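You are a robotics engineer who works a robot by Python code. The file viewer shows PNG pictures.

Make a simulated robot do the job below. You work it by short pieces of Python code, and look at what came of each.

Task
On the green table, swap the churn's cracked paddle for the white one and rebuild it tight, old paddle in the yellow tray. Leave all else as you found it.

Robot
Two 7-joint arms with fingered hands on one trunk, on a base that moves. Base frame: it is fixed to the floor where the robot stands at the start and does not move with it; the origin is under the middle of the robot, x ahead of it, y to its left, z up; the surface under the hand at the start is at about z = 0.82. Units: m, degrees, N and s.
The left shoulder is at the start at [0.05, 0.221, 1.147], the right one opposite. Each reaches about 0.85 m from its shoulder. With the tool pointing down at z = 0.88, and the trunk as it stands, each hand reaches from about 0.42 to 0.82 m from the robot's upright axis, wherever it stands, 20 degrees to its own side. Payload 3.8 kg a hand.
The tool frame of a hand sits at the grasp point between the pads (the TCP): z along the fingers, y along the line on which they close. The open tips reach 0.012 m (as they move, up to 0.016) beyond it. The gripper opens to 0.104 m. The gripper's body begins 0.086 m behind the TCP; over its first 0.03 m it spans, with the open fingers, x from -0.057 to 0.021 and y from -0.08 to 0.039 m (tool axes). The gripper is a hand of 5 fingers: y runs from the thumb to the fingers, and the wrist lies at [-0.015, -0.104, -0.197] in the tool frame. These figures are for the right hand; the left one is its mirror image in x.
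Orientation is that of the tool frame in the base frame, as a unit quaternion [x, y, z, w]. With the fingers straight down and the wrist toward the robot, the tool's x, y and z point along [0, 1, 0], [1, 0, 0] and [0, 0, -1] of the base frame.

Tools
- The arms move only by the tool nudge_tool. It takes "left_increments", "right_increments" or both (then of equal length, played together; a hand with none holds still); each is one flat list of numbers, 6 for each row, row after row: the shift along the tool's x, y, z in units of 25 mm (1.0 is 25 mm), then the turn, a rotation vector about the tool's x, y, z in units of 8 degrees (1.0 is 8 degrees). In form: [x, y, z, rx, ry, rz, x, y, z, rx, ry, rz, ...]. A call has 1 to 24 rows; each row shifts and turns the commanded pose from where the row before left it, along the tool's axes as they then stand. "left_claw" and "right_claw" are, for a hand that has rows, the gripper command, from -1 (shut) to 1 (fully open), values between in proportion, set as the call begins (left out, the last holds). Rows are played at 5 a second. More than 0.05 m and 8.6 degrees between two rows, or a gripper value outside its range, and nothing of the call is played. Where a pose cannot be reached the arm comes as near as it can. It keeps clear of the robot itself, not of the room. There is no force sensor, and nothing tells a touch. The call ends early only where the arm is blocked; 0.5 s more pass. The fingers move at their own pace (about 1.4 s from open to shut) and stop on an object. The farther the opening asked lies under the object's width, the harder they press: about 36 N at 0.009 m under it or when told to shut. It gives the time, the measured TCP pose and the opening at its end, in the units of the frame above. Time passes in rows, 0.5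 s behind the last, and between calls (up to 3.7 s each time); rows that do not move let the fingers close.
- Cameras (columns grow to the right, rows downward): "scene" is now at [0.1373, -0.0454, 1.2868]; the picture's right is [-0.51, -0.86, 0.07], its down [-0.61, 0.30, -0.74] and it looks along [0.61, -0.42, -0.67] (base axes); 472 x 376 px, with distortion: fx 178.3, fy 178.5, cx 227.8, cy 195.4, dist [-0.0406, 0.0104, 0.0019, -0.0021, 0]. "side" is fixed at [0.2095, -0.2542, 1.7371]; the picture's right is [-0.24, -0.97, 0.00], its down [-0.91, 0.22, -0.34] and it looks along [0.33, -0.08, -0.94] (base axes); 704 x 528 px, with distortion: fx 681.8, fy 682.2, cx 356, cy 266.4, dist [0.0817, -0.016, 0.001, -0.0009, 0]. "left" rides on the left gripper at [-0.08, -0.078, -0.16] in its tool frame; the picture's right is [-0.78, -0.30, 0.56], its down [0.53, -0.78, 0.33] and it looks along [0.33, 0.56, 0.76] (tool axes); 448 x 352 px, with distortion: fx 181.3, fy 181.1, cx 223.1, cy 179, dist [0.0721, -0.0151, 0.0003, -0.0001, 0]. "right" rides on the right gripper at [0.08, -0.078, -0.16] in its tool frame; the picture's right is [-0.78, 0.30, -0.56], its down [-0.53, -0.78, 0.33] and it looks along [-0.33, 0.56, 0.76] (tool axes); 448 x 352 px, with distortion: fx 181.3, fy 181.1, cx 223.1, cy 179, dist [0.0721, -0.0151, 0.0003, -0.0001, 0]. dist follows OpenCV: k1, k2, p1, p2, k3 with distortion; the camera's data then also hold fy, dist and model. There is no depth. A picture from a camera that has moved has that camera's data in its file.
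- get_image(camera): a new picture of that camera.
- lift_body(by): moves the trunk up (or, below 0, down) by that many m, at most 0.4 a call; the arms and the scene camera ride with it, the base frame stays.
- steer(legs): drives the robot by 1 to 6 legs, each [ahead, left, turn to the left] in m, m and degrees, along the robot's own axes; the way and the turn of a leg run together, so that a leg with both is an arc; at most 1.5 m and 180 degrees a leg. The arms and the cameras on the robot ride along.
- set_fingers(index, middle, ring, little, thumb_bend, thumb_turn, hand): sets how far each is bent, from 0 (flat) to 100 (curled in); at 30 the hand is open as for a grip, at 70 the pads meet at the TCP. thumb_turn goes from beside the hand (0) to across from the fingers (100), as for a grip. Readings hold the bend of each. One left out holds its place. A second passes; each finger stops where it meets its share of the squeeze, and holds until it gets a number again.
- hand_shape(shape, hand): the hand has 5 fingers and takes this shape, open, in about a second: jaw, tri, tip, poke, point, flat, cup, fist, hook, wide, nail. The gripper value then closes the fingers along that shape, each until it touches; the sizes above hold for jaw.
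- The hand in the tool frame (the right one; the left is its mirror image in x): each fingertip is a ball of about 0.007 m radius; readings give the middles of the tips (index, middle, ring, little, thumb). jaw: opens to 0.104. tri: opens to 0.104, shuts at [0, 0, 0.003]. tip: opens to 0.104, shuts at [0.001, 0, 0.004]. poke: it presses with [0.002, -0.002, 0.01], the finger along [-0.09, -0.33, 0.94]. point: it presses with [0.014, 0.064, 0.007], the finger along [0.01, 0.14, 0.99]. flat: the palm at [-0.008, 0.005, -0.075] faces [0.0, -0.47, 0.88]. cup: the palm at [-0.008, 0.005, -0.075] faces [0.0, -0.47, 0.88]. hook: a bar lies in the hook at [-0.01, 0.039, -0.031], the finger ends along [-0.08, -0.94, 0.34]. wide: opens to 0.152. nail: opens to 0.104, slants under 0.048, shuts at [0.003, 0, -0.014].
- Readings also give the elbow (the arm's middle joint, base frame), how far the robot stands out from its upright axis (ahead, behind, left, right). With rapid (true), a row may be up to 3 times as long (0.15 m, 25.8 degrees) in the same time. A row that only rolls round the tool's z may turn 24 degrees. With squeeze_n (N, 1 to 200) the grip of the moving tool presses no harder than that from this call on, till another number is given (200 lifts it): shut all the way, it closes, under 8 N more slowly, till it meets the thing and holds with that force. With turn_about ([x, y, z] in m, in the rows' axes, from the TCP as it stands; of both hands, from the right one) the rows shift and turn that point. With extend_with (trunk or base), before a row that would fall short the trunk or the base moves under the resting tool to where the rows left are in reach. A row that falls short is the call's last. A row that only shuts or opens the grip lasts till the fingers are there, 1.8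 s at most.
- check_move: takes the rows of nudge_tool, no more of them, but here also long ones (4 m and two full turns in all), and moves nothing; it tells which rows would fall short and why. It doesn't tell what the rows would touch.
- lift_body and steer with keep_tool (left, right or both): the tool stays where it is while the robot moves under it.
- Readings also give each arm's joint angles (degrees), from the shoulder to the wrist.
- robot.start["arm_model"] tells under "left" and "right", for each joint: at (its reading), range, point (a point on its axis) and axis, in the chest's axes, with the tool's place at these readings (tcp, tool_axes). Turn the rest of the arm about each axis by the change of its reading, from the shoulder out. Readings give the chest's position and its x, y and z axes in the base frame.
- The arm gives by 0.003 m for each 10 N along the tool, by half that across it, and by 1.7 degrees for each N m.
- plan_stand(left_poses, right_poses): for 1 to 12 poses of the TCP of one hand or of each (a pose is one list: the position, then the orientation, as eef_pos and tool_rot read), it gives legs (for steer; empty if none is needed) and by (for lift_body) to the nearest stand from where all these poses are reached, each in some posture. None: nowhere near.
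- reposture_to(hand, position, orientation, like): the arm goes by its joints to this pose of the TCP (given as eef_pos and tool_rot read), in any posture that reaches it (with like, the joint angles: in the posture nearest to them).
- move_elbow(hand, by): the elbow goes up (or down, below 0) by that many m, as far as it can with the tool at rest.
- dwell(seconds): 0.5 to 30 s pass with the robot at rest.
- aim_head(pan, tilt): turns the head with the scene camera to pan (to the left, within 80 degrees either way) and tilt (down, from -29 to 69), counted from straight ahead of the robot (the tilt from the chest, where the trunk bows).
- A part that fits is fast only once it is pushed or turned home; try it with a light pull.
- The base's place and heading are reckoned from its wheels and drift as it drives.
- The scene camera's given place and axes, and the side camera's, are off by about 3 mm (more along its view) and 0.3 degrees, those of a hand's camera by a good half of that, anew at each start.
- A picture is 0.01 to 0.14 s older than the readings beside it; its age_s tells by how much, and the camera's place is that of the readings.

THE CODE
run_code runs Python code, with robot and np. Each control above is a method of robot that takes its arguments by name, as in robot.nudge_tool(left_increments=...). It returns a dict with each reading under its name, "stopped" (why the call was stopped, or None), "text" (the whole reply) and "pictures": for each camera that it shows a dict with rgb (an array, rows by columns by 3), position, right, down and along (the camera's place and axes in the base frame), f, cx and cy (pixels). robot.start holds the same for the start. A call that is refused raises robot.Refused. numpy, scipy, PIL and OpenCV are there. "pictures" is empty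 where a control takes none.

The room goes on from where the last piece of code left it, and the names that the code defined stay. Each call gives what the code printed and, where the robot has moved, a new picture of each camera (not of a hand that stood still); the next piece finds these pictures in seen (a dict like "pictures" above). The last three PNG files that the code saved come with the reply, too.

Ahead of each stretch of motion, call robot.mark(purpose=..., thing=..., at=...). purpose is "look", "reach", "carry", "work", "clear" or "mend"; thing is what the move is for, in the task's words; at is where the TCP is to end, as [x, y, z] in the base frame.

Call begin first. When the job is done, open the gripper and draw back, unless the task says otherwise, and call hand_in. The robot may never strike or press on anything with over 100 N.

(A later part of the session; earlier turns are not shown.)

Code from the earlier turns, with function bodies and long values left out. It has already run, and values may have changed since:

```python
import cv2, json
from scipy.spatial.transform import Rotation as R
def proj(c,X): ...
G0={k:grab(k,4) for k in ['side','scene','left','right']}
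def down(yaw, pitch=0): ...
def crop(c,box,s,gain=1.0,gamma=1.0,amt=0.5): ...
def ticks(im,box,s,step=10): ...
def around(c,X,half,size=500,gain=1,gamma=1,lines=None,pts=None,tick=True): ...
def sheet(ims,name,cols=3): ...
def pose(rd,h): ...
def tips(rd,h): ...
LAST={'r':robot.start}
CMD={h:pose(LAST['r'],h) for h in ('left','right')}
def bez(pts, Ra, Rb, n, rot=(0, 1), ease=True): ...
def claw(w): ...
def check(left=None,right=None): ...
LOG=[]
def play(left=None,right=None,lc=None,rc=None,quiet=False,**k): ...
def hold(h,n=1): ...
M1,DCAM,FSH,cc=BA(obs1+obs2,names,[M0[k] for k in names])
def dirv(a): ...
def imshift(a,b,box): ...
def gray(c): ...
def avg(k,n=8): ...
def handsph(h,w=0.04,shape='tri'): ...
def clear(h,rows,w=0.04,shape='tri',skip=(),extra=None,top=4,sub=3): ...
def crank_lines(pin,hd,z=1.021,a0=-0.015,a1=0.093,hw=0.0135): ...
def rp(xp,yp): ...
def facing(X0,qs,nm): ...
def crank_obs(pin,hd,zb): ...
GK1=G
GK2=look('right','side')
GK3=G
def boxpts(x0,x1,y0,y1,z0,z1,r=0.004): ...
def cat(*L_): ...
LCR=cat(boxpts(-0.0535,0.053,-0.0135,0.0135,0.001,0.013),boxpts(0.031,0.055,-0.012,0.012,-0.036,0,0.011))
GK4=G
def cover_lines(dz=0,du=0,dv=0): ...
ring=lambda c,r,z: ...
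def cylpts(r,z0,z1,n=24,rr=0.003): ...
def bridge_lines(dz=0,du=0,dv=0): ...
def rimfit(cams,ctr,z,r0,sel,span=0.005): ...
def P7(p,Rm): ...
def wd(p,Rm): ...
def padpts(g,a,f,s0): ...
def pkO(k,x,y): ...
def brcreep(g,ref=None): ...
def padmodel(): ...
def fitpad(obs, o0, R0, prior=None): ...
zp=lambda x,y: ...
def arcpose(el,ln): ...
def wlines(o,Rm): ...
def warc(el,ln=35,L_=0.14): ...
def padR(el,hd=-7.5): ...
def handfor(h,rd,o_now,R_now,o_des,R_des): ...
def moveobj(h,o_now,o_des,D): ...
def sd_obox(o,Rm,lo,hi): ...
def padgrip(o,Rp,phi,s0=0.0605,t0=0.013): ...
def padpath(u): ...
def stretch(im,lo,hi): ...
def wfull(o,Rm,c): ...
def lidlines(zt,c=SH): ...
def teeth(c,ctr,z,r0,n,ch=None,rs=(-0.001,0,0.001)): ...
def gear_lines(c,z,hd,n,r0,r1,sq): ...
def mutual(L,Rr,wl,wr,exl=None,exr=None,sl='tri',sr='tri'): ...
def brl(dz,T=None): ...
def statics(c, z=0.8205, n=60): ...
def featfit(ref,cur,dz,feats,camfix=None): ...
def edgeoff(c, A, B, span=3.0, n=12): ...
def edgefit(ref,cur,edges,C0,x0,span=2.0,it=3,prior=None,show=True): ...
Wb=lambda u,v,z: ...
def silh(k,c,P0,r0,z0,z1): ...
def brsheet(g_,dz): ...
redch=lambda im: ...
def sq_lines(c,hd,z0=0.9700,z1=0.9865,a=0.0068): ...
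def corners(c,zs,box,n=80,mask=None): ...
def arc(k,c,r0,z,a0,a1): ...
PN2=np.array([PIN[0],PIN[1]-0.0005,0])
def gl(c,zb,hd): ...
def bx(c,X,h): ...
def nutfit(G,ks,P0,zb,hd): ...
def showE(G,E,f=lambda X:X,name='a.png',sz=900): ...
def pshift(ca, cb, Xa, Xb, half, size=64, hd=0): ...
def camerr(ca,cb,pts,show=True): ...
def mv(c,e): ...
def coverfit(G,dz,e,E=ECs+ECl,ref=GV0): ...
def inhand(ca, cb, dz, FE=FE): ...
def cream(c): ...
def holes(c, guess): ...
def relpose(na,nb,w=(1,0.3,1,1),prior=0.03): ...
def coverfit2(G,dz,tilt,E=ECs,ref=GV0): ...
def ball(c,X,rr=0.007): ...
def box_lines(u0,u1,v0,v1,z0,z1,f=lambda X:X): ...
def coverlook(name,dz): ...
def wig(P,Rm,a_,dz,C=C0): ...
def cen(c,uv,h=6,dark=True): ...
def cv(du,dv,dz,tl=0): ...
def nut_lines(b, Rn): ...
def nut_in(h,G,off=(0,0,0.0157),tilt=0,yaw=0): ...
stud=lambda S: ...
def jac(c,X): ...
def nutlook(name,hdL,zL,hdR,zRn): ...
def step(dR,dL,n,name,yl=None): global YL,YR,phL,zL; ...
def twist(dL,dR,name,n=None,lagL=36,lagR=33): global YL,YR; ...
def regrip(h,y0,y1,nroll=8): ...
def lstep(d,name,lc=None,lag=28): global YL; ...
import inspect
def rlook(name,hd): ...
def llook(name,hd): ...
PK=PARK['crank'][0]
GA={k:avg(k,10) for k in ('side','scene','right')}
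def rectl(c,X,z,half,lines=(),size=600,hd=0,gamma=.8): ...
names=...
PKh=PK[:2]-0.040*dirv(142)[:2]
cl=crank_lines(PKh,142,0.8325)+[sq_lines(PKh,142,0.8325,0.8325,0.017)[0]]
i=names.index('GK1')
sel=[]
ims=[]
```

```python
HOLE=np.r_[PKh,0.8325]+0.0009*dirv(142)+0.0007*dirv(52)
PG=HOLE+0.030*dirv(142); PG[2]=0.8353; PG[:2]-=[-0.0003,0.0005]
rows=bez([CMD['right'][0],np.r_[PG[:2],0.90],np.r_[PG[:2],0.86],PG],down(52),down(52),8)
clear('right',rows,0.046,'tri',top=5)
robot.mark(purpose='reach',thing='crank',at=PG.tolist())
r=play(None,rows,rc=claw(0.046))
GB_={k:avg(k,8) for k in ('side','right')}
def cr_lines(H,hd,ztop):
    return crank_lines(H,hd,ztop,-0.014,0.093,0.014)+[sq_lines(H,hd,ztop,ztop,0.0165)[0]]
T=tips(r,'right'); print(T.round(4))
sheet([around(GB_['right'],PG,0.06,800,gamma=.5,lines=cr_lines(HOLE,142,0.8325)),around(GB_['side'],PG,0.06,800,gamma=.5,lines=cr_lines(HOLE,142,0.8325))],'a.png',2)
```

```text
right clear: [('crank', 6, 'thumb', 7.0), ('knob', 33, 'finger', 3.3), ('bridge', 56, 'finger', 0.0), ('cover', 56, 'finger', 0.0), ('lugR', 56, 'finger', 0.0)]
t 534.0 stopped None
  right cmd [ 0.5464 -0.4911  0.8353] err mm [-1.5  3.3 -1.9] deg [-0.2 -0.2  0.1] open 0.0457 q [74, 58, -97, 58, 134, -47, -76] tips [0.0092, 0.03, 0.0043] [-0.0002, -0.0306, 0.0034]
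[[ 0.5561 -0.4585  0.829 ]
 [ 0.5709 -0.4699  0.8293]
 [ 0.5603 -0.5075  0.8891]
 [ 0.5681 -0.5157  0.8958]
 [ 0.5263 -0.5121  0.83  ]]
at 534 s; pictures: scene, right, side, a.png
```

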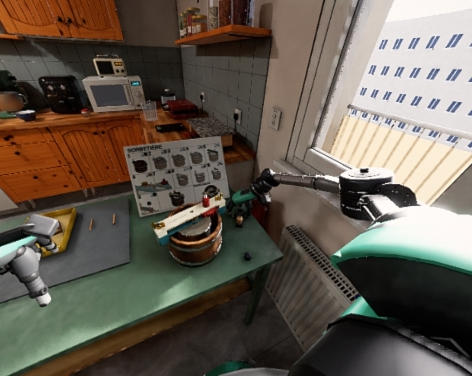

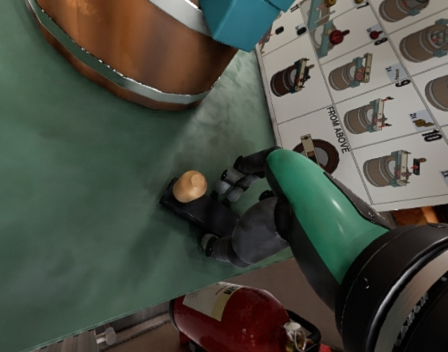

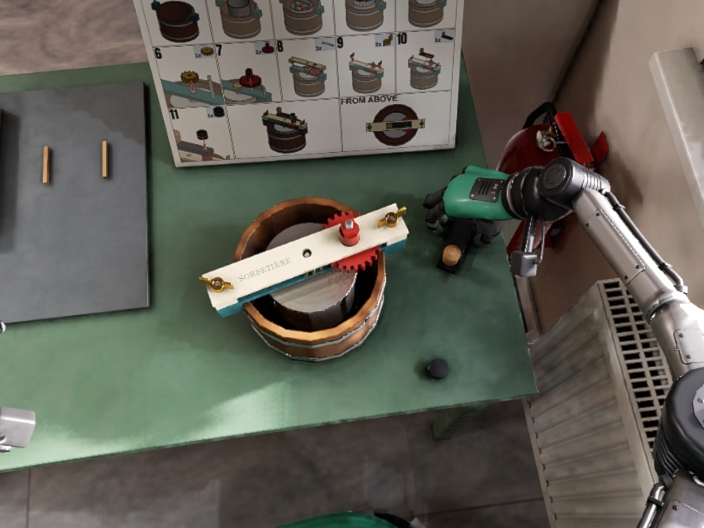

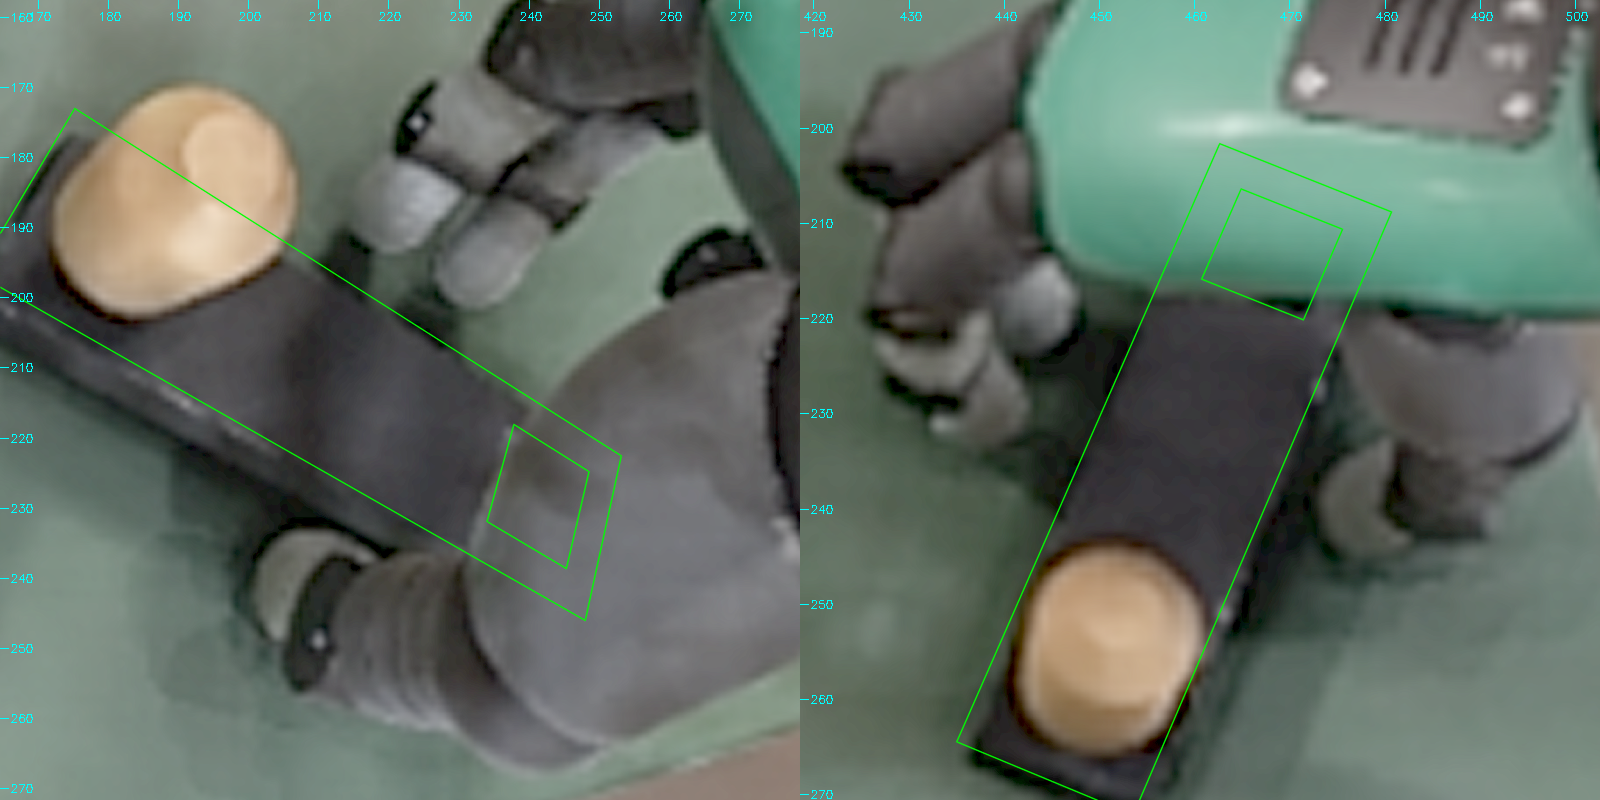

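```python
r=play(None,hold('right'),rc=-1,squeeze_n=17)
print(r['right_fingertips'])
GB1_={k:avg(k,16) for k in ('side','right','scene')}
sheet([around(GB1_['right'],PG+0.015*dirv(142),0.06,800,gamma=.5,lines=cr_lines(HOLE,142,0.8325)),around(GB1_['side'],PG+0.015*dirv(142),0.06,800,gamma=.5,lines=cr_lines(HOLE,142,0.8325))],'a.png',2)
```

```text
t 535.5 stopped None
  right cmd [ 0.5464 -0.4911  0.8353] err mm [-1.3  2.9 -2.3] deg [-0.2 -0.2  0.1] open 0.0242 q [74, 58, -97, 58, 134, -47, -76] tips [0.0087, 0.0166, 0.0044] [0.0001, -0.0211, 0.0028]
[[0.0087, 0.0166, 0.0044], [-0.0083, 0.0172, 0.0022], [-0.0248, -0.0069, -0.0568], [-0.0363, -0.0082, -0.0648], [0.0001, -0.0211, 0.0028]]
at 535 s; pictures: scene, right, side, a.png
```

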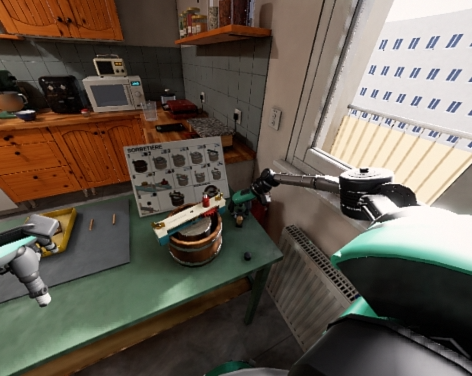

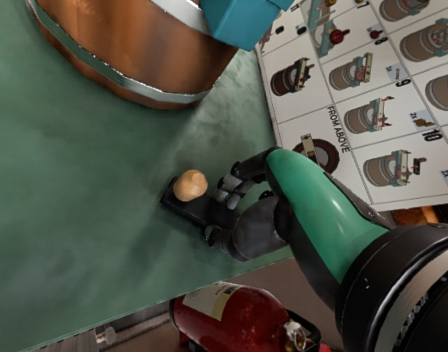

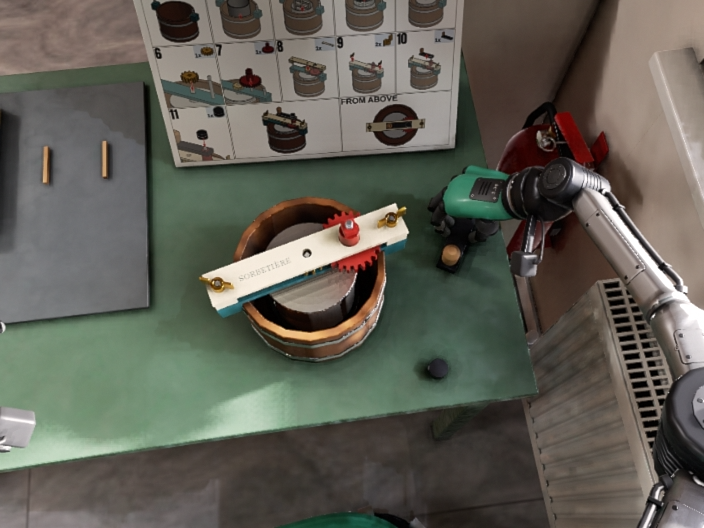

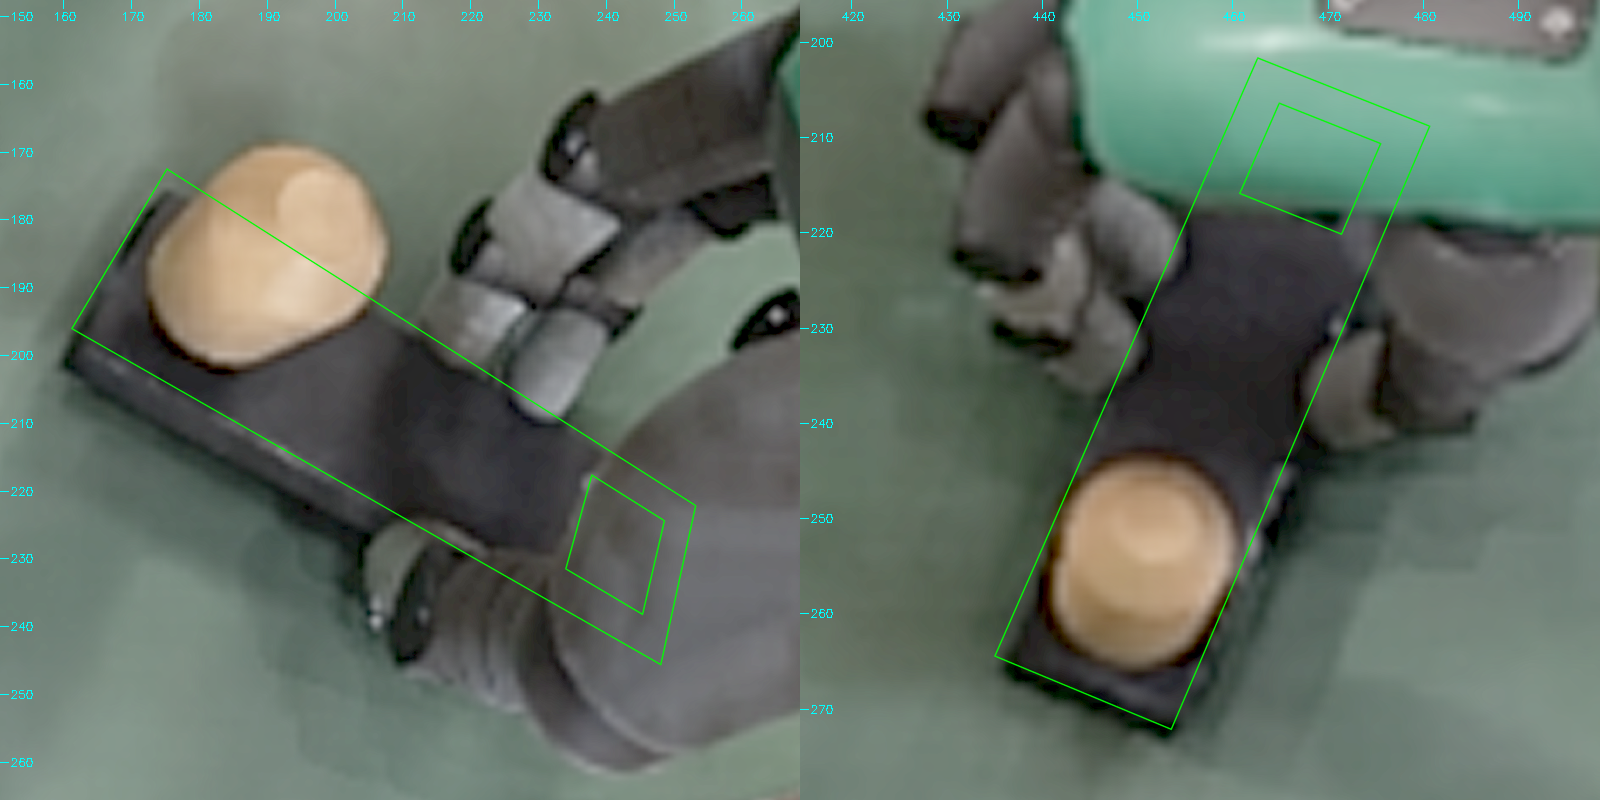

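```python
rB=LAST['r']; pB,RB=pose(rB,'right')
hole_t=RB.T@(HOLE-pB); print('hole in tool',hole_t.round(4))
PN3=np.array([0.5110,-0.3192,0.0])
LCR2=(LCR[0]+[0.008,-0.002,0],LCR[1])
Rh=down(97.3)
Ph=np.r_[PN3[:2],1.0465]-Rh@hole_t   # actual TCP with the crank's top at 1.0465
Pc=Ph+[0.0005,-0.0015,0.002]
p0=CMD['right'][0]
rows=[(p0+[0,0,0.004],down(52)),(p0+[0,0,0.013],down(52))]
rows+=bez([rows[-1][0],p0+[0,0,0.13],[0.53,-0.49,1.11],[0.485,-0.38,1.10],Pc+[0,0,0.05],Pc],down(52),Rh,20,rot=(0.15,0.85))
clear('right',rows[2:],0.026,'tri',skip=('crank','knob'),extra=LCR2,top=6); check(None,rows)
print(Pc)
```

```text
hole in tool [-0.0322 -0.0013  0.0006]
right clear: [('pin', 5, 'LOAD', 19.0), ('hub', 12, 'LOAD', 19.0), ('nutRs', 37, 'LOAD', 19.0), ('cover', 45, 'LOAD', 19.0), ('nutRh', 48, 'LOAD', 19.0), ('studR', 51, 'LOAD', 19.0)]
{'right_increments': (22, np.float64(28.4), np.float64(3.2))}
every row is in reach
right fingertips at the last pose, as now bent (base frame): [[0.467, -0.306, 1.044], [0.485, -0.303, 1.045], [0.504, -0.326, 1.105], [0.515, -0.325, 1.112], [0.481, -0.342, 1.045]]
[ 0.47936604 -0.32352587  1.04914361]
at 535 s; pictures: scene, side
```

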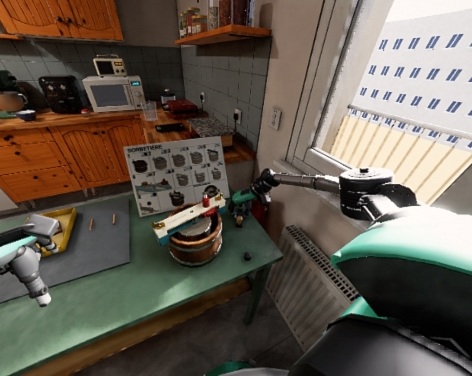

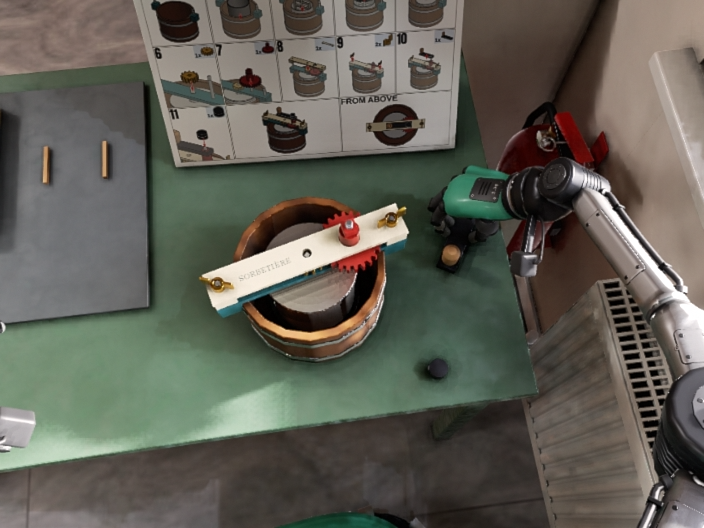

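```python
robot.mark(purpose='carry',thing='crank',at=Pc.tolist())
r=play(None,[(p0+[0,0,z],down(52)) for z in (0.004,0.011,0.02)])
print(r['right_fingertips'])
c=avg('right',12); GB2_={'right':c}
box=(150,150,270,265)
sheet([cv2.resize(crop(x,box,7,1,.5),(840,805)) for x in (GB1_['right'],c)],'a.png',2)
for b in ((168,165,212,206),(158,172,184,208)):
    try: print(imshift(GB1_['right']['rgb'],c['rgb'],b))
    except Exception: print('fail')
```

```text
t 536.6 stopped None
  right cmd [ 0.5464 -0.4911  0.8553] err mm [-0.6  0.5 -0.9] deg [-0.2 -0.2  0.1] open 0.0212 q [76, 60, -97, 61, 132, -48, -73] tips [0.0081, 0.0172, 0.0039] [-0.0001, -0.0196, 0.003]
[[0.0081, 0.0172, 0.0039], [-0.0083, 0.0172, 0.0022], [-0.025, -0.0064, -0.0651], [-0.0353, -0.0071, -0.0706], [-0.0001, -0.0196, 0.003]]
(array([-1.83, -0.27], dtype=float32), 0.979)
(array([-0.85, -0.11], dtype=float32), 0.95)
at 537 s; pictures: scene, right, side, a.png
```

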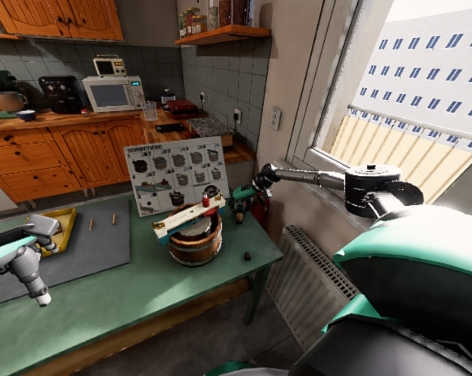

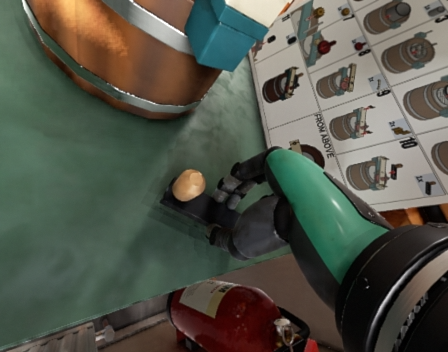

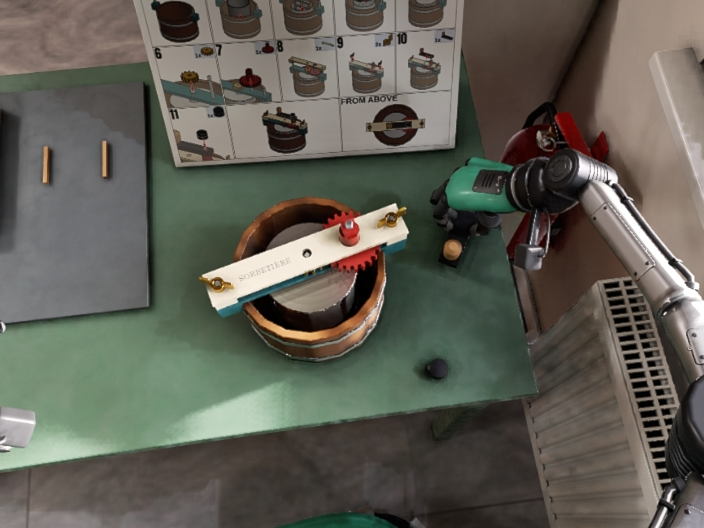

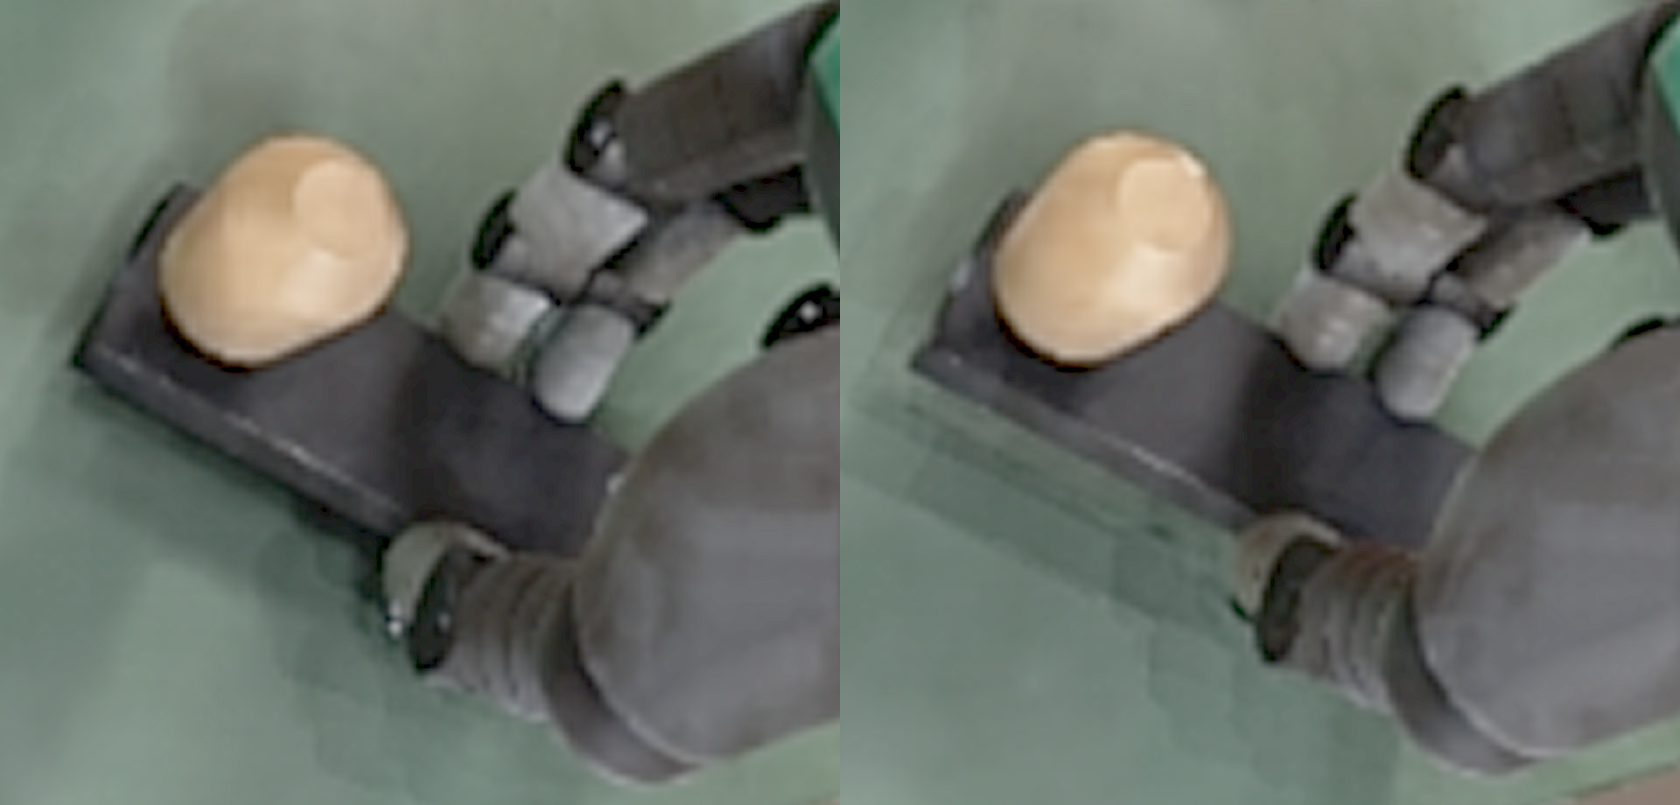

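```python
c2=avg('right',12)
L_=[('GK2',GK2['right']),('GK3',GK3['right']),('GK4',GK4['right']),('table',GB1_['right']),('lift',GB2_['right']),('now',c2)]
ims=[]
for nm,x in L_:
    im=np.ascontiguousarray(ticks(crop(x,(160,160,260,260),6,1,.5),(160,160,260,260),6,10)); cv2.putText(im,nm,(250,590),0,.8,(255,255,0),2); ims.append(im)
sheet(ims,'a.png',3)
print(imshift(GB2_['right']['rgb'],c2['rgb'],(168,165,212,206)))
```

```text
(array([ 0., -0.], dtype=float32), 1.0)
at 537 s; pictures: a.png
```

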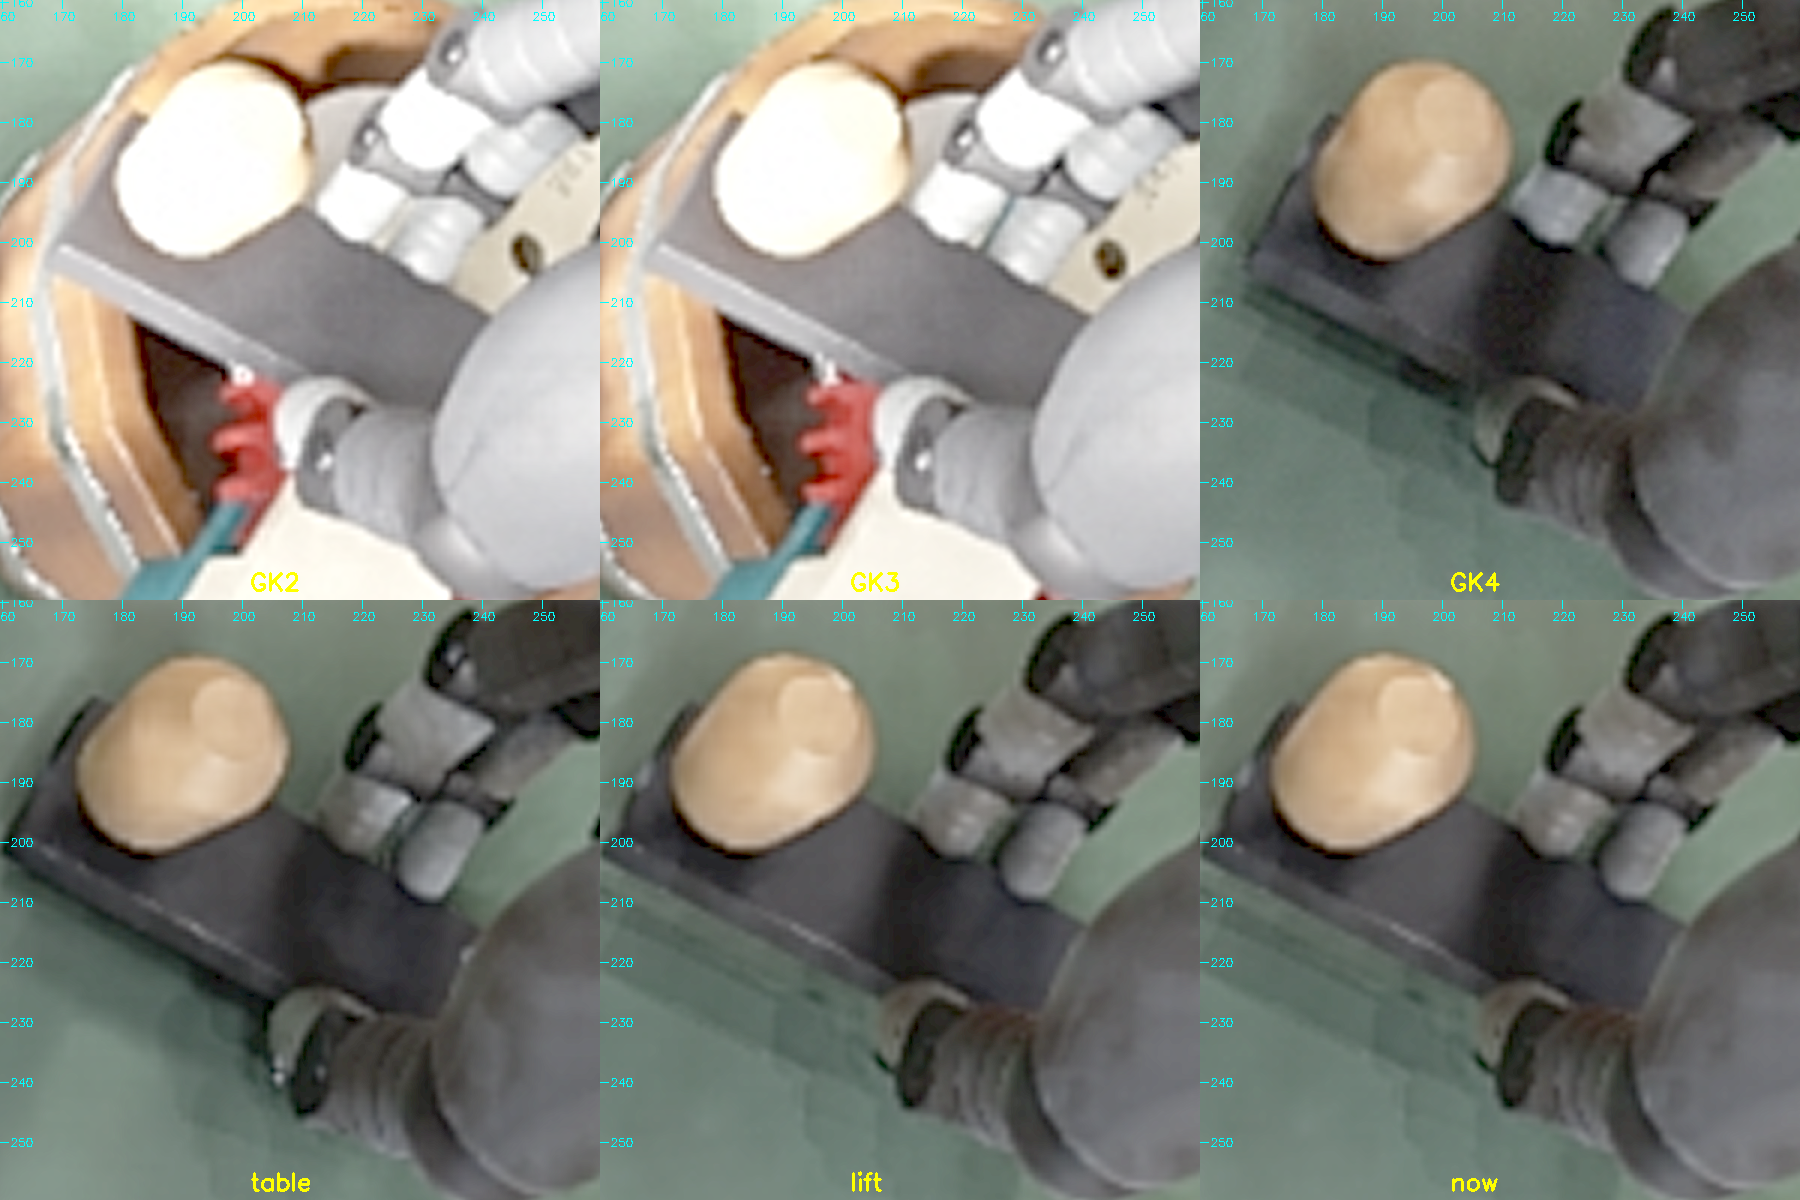

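```python
p1=CMD['right'][0]
rows=bez([p1,p1+[0,0,0.11],[0.53,-0.49,1.11],[0.485,-0.38,1.10],Pc+[0,0,0.05],Pc+[0,0,0.002]],down(52),Rh,22,rot=(0.15,0.85))
clear('right',rows,0.026,'tri',skip=('crank','knob'),extra=LCR2,top=3)
r=play(None,rows)
print(r['right_fingertips'])
GB3_={k:avg(k,16) for k in ('side','right','scene')}
p_,R_=pose(r,'right'); H=p_+R_@hole_t; print(H.round(4))
ln=cr_lines(H,187.3,H[2])+[(l,(255,0,255)) for l in sq_lines(PN3,7,1.008,1.024,0.016)]
sheet([around(GB3_['right'],H+0.04*dirv(187),0.07,640,gamma=.6,lines=ln),around(GB3_['side'],H+0.04*dirv(187),0.07,640,gamma=.6,lines=ln),around(GB3_['scene'],H+0.04*dirv(187),0.07,640,gamma=.6,lines=ln)],'a.png',3)
```

```text
right clear: [('pin', 7, 'LOAD', 21.0), ('hub', 14, 'LOAD', 21.0), ('nutRs', 38, 'LOAD', 21.0)]
t 541.4 stopped None
  right cmd [ 0.4794 -0.3235  1.0511] err mm [ 0.8  3.  -2.6] deg [-0.2 -0.  -0.4] open 0.0219 q [96, 59, -92, 87, 126, -78, -72] tips [0.0081, 0.0172, 0.0039] [-0.0001, -0.0196, 0.003]
[[0.0081, 0.0172, 0.0039], [-0.0083, 0.0172, 0.0022], [-0.0256, -0.0048, -0.0647], [-0.0373, -0.0063, -0.0694], [-0.0001, -0.0196, 0.003]]
[ 0.5124 -0.3179  1.0479]
at 541 s; pictures: scene, right, side, a.png
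```

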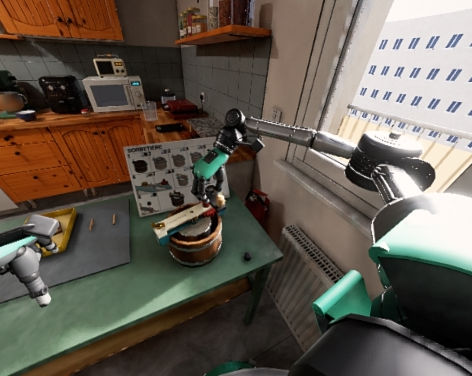

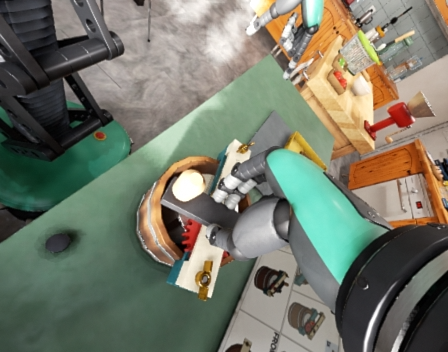

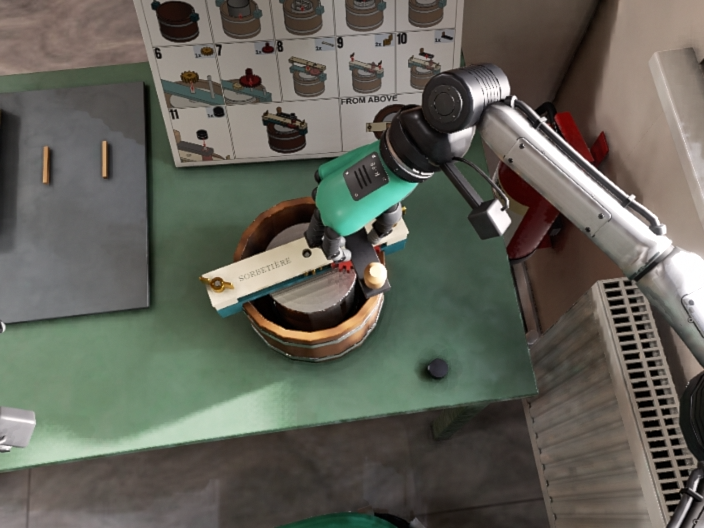

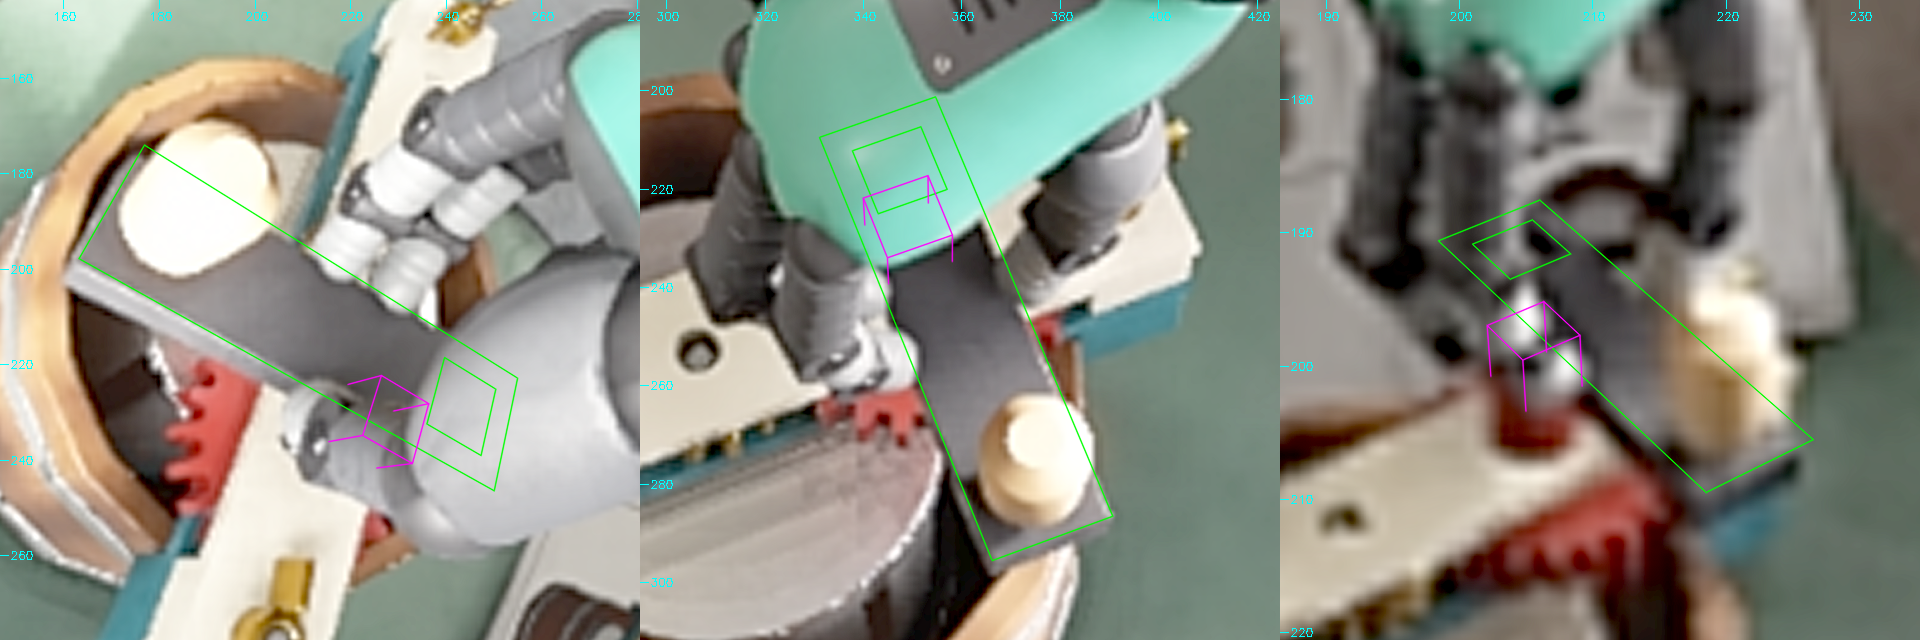

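```python
print(M1)
p_,R_=pose(LAST['r'],'right')
ims=[rectl(GB3_['side'],H+0.05*dirv(187.3),H[2],0.055,cr_lines(H,187.3,H[2]),900,97.3,.7),rectl(GB3_['right'],H+0.05*dirv(187.3),H[2],0.055,cr_lines(H,187.3,H[2]),900,97.3,.7),
     rectl(GA['side'],HOLE+0.05*dirv(142),0.8325,0.055,cr_lines(HOLE,142,0.8325),900,52,.45),rectl(GB1_['right'],HOLE+0.05*dirv(142),0.8325,0.055,cr_lines(HOLE,142,0.8325),900,52,.45)]
sheet(ims,'a.png',2)
```

```text
{'cx': np.float64(0.5009688362474041), 'cy': np.float64(-0.2654108297859826), 'th': np.float64(10.128608599031221), 'zc': np.float64(0.9912506355419007), 'hl': np.float64(0.12215593598586129), 'hw': np.float64(0.01916609947374191), 'zf': np.float64(0.9675535768626197), 'fo': np.float64(0.12099676691479855), 'fi': np.float64(0.09471329517618024), 'zl': np.float64(0.934162299526051), 'su': np.float64(0.10796716586566063), 'zs': np.float64(1.0006350629688427), 'zcu': np.float64(0.9824670663202715), 'zcap': np.float64(1.04145502104444), 'ucap': np.float64(0.053498626653586644)}
at 541 s; pictures: a.png
```

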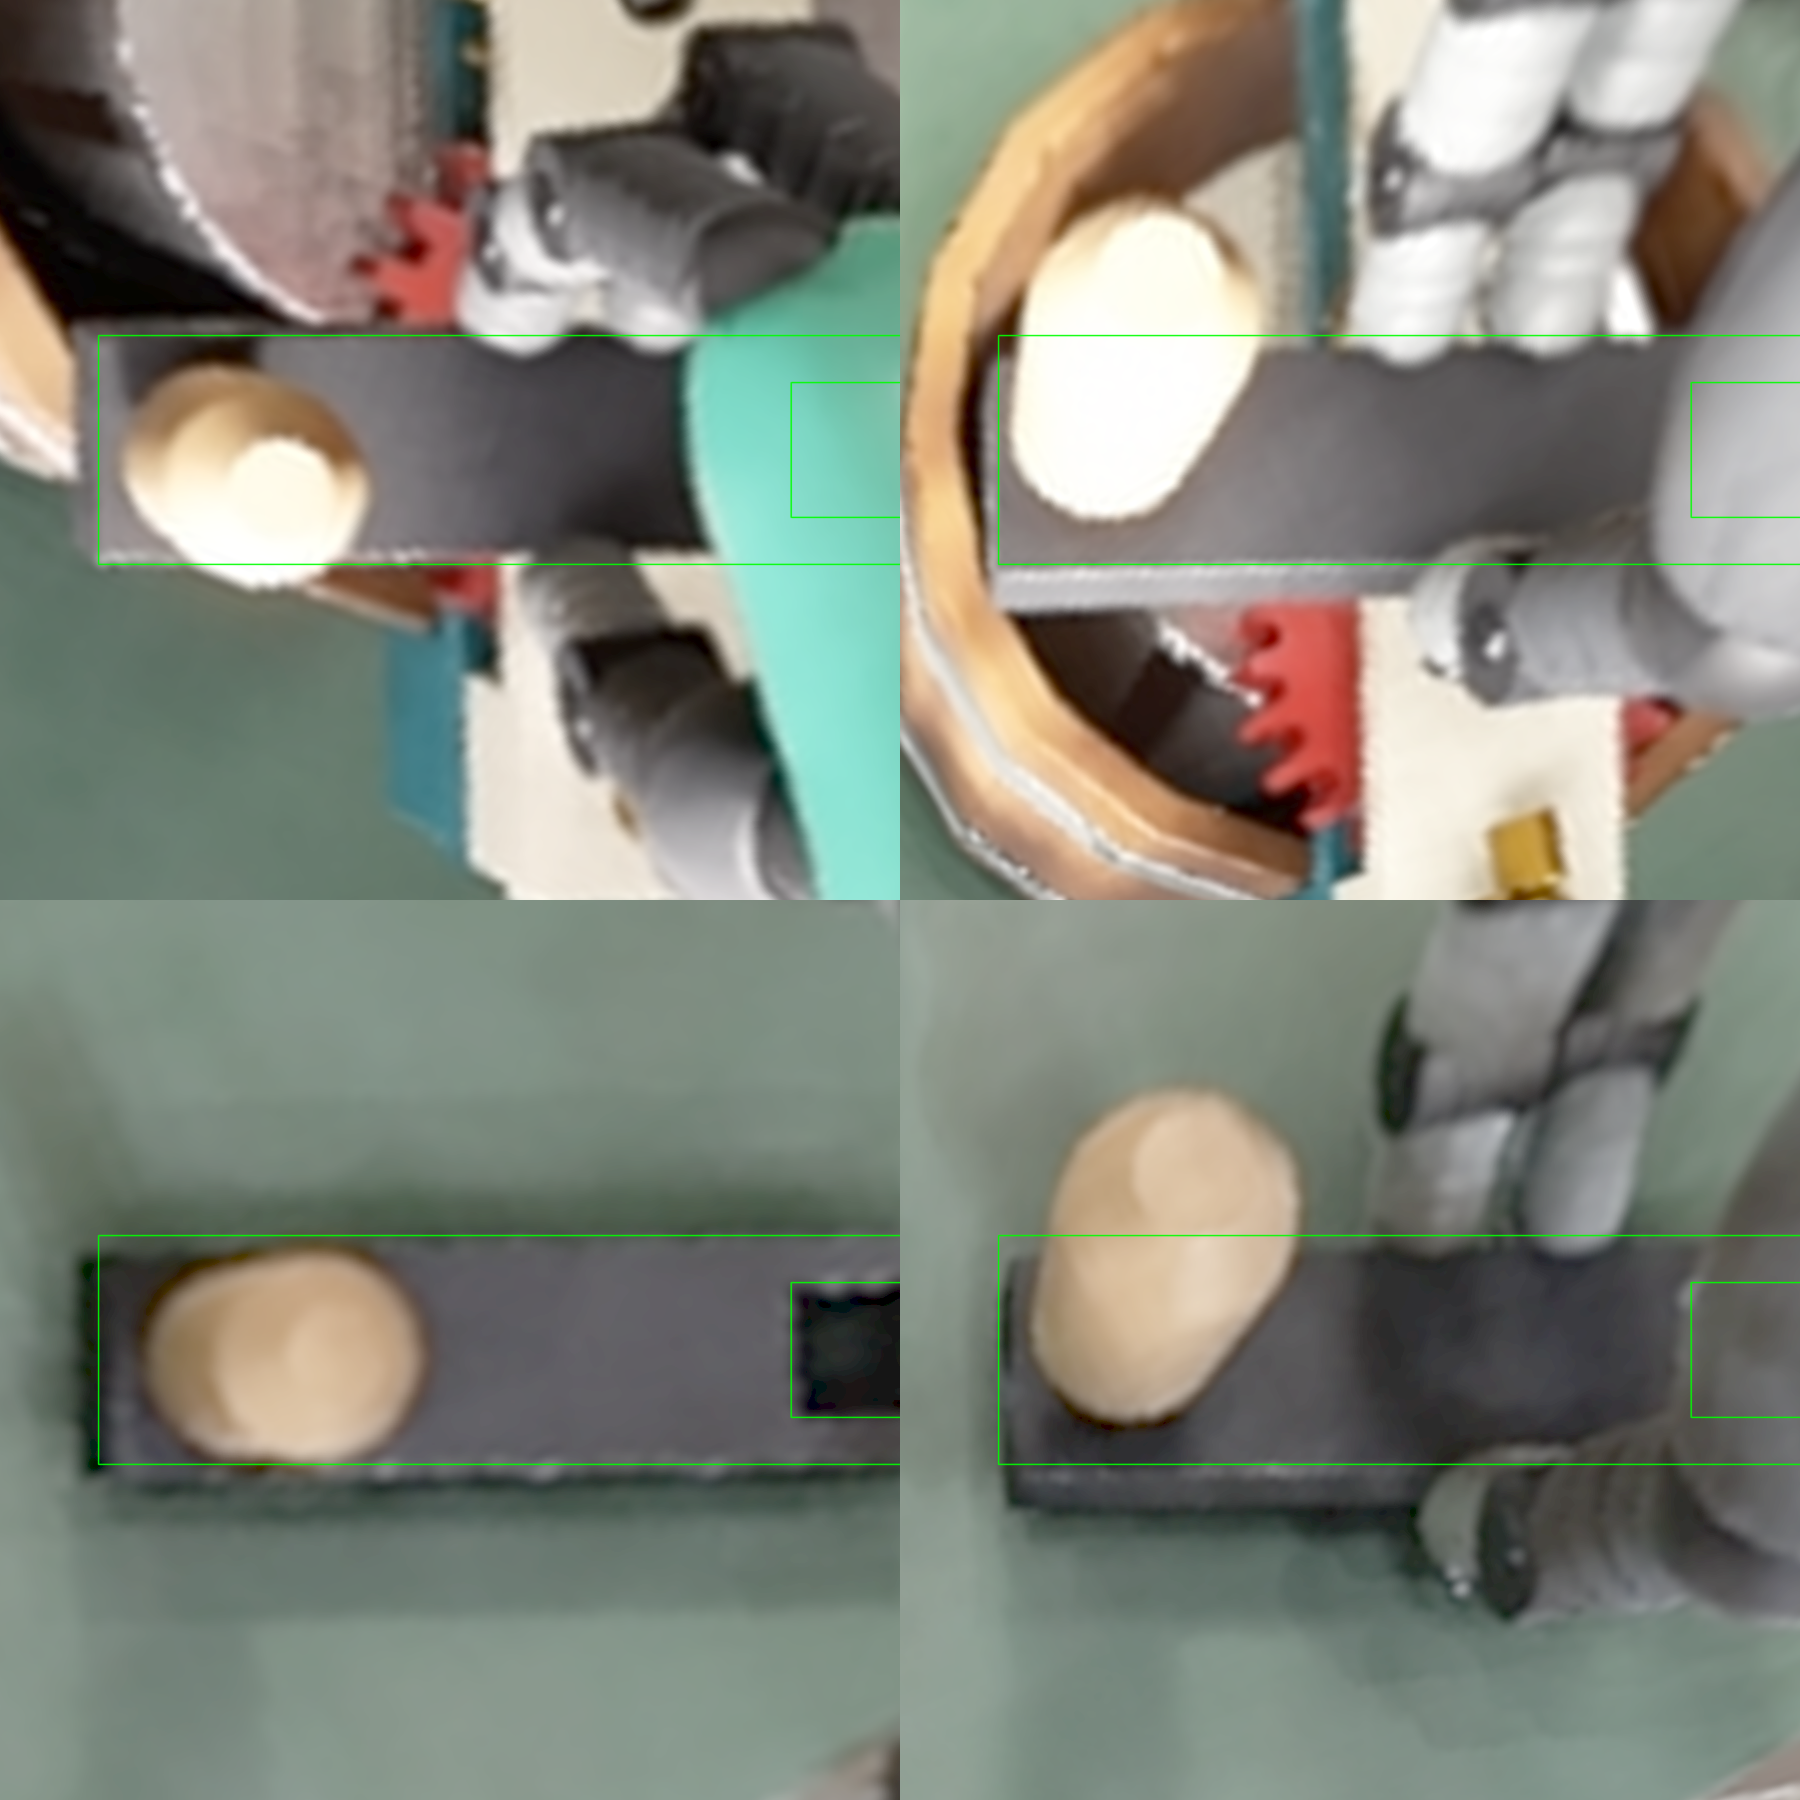

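```python
from scipy.spatial import ConvexHull
from scipy.optimize import least_squares
from scipy.ndimage import map_coordinates
def kpts(D,n=72):
    a=np.linspace(0,2*np.pi,n,endpoint=False)
    return np.vstack([np.c_[D['Lk']+r_*np.cos(a),r_*np.sin(a),np.full(n,h_)] for r_,h_ in ((D['rb'],0),(D['rm'],D['hm']),(D['rt'],D['ht']))])
def xf(P,X): # P: x,y,z,heading,pitch(knob down +),roll
    Rm=R.from_euler('ZYX',P[3:6],degrees=True).as_matrix(); return np.array(P[:3])+np.atleast_2d(X)@Rm.T
def support(c,P,D,angs):
    uv=proj(c,xf(P,kpts(D))); N=np.c_[np.cos(angs),np.sin(angs)]; s=uv@N.T; return s.max(0),uv[s.argmax(0)],N
def kmeasure(c,P,D,span=2.5,n=24):
    angs=np.linspace(0,2*np.pi,n,endpoint=False); s,q,N=support(c,P,D,angs)
    lin=(c['rgb'].astype(float)/255)**1.0; ch=lin[...,0]
    t=np.arange(-span-1,span+1.01,0.1); out=[]
    for i in range(n):
        T=np.array([-N[i,1],N[i,0]]); v=np.mean([map_coordinates(ch,[q[i,1]+t*N[i,1]+e*T[1],q[i,0]+t*N[i,0]+e*T[0]],order=3,mode='nearest') for e in(-1,0,1)],0)
        g_=-np.gradient(v); m=np.abs(t)<=span; k=np.where(m)[0][g_[m].argmax()]; lo,hi=max(k-7,0),k+8; w=np.clip(g_[lo:hi],0,None)**2
        out.append((s[i]+(t[lo:hi]*w).sum()/(w.sum()+1e-12),g_[k]*10))
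    out=np.array(out); return angs,out[:,0],out[:,1]
def kdraw(c,P,D,size=480,half=0.025,extra=[]):
    Q=xf(P,kpts(D)); uv=proj(c,Q); hl=ConvexHull(uv).vertices
    return around(c,xf(P,[D['Lk'],0,0.015])[0],half,size,gamma=.7,lines=[Q[np.r_[hl,hl[0]]],Q[np.r_[144:216,144]]]+extra)
D0=dict(Lk=0.080,rb=0.0098,rm=0.0125,hm=0.022,rt=0.0065,ht=0.0335)
Ptab=np.r_[HOLE,142,0,0]
PNK=PN2.copy()
sets=[('GA side',GA['side'],Ptab),('GA right',GA['right'],Ptab),('GB right',GB_['right'],Ptab),('G0 side',G0['side'],np.r_[PN2[:2],1.020,100.1,0,0]),('GK1 side',GK1['side'],np.r_[PN2[:2],1.020,203.4,0,0]),('now side',GB3_['side'],np.r_[H,187.3,1.5,0]),('now right',GB3_['right'],np.r_[H,187.3,1.5,0]),('G0 scene',G0['scene'],np.r_[PN2[:2],1.020,100.1,0,0])]
sheet([kdraw(c,P,D0) for _,c,P in sets],'a.png',4)
```

```text
at 541 s; pictures: a.png
```

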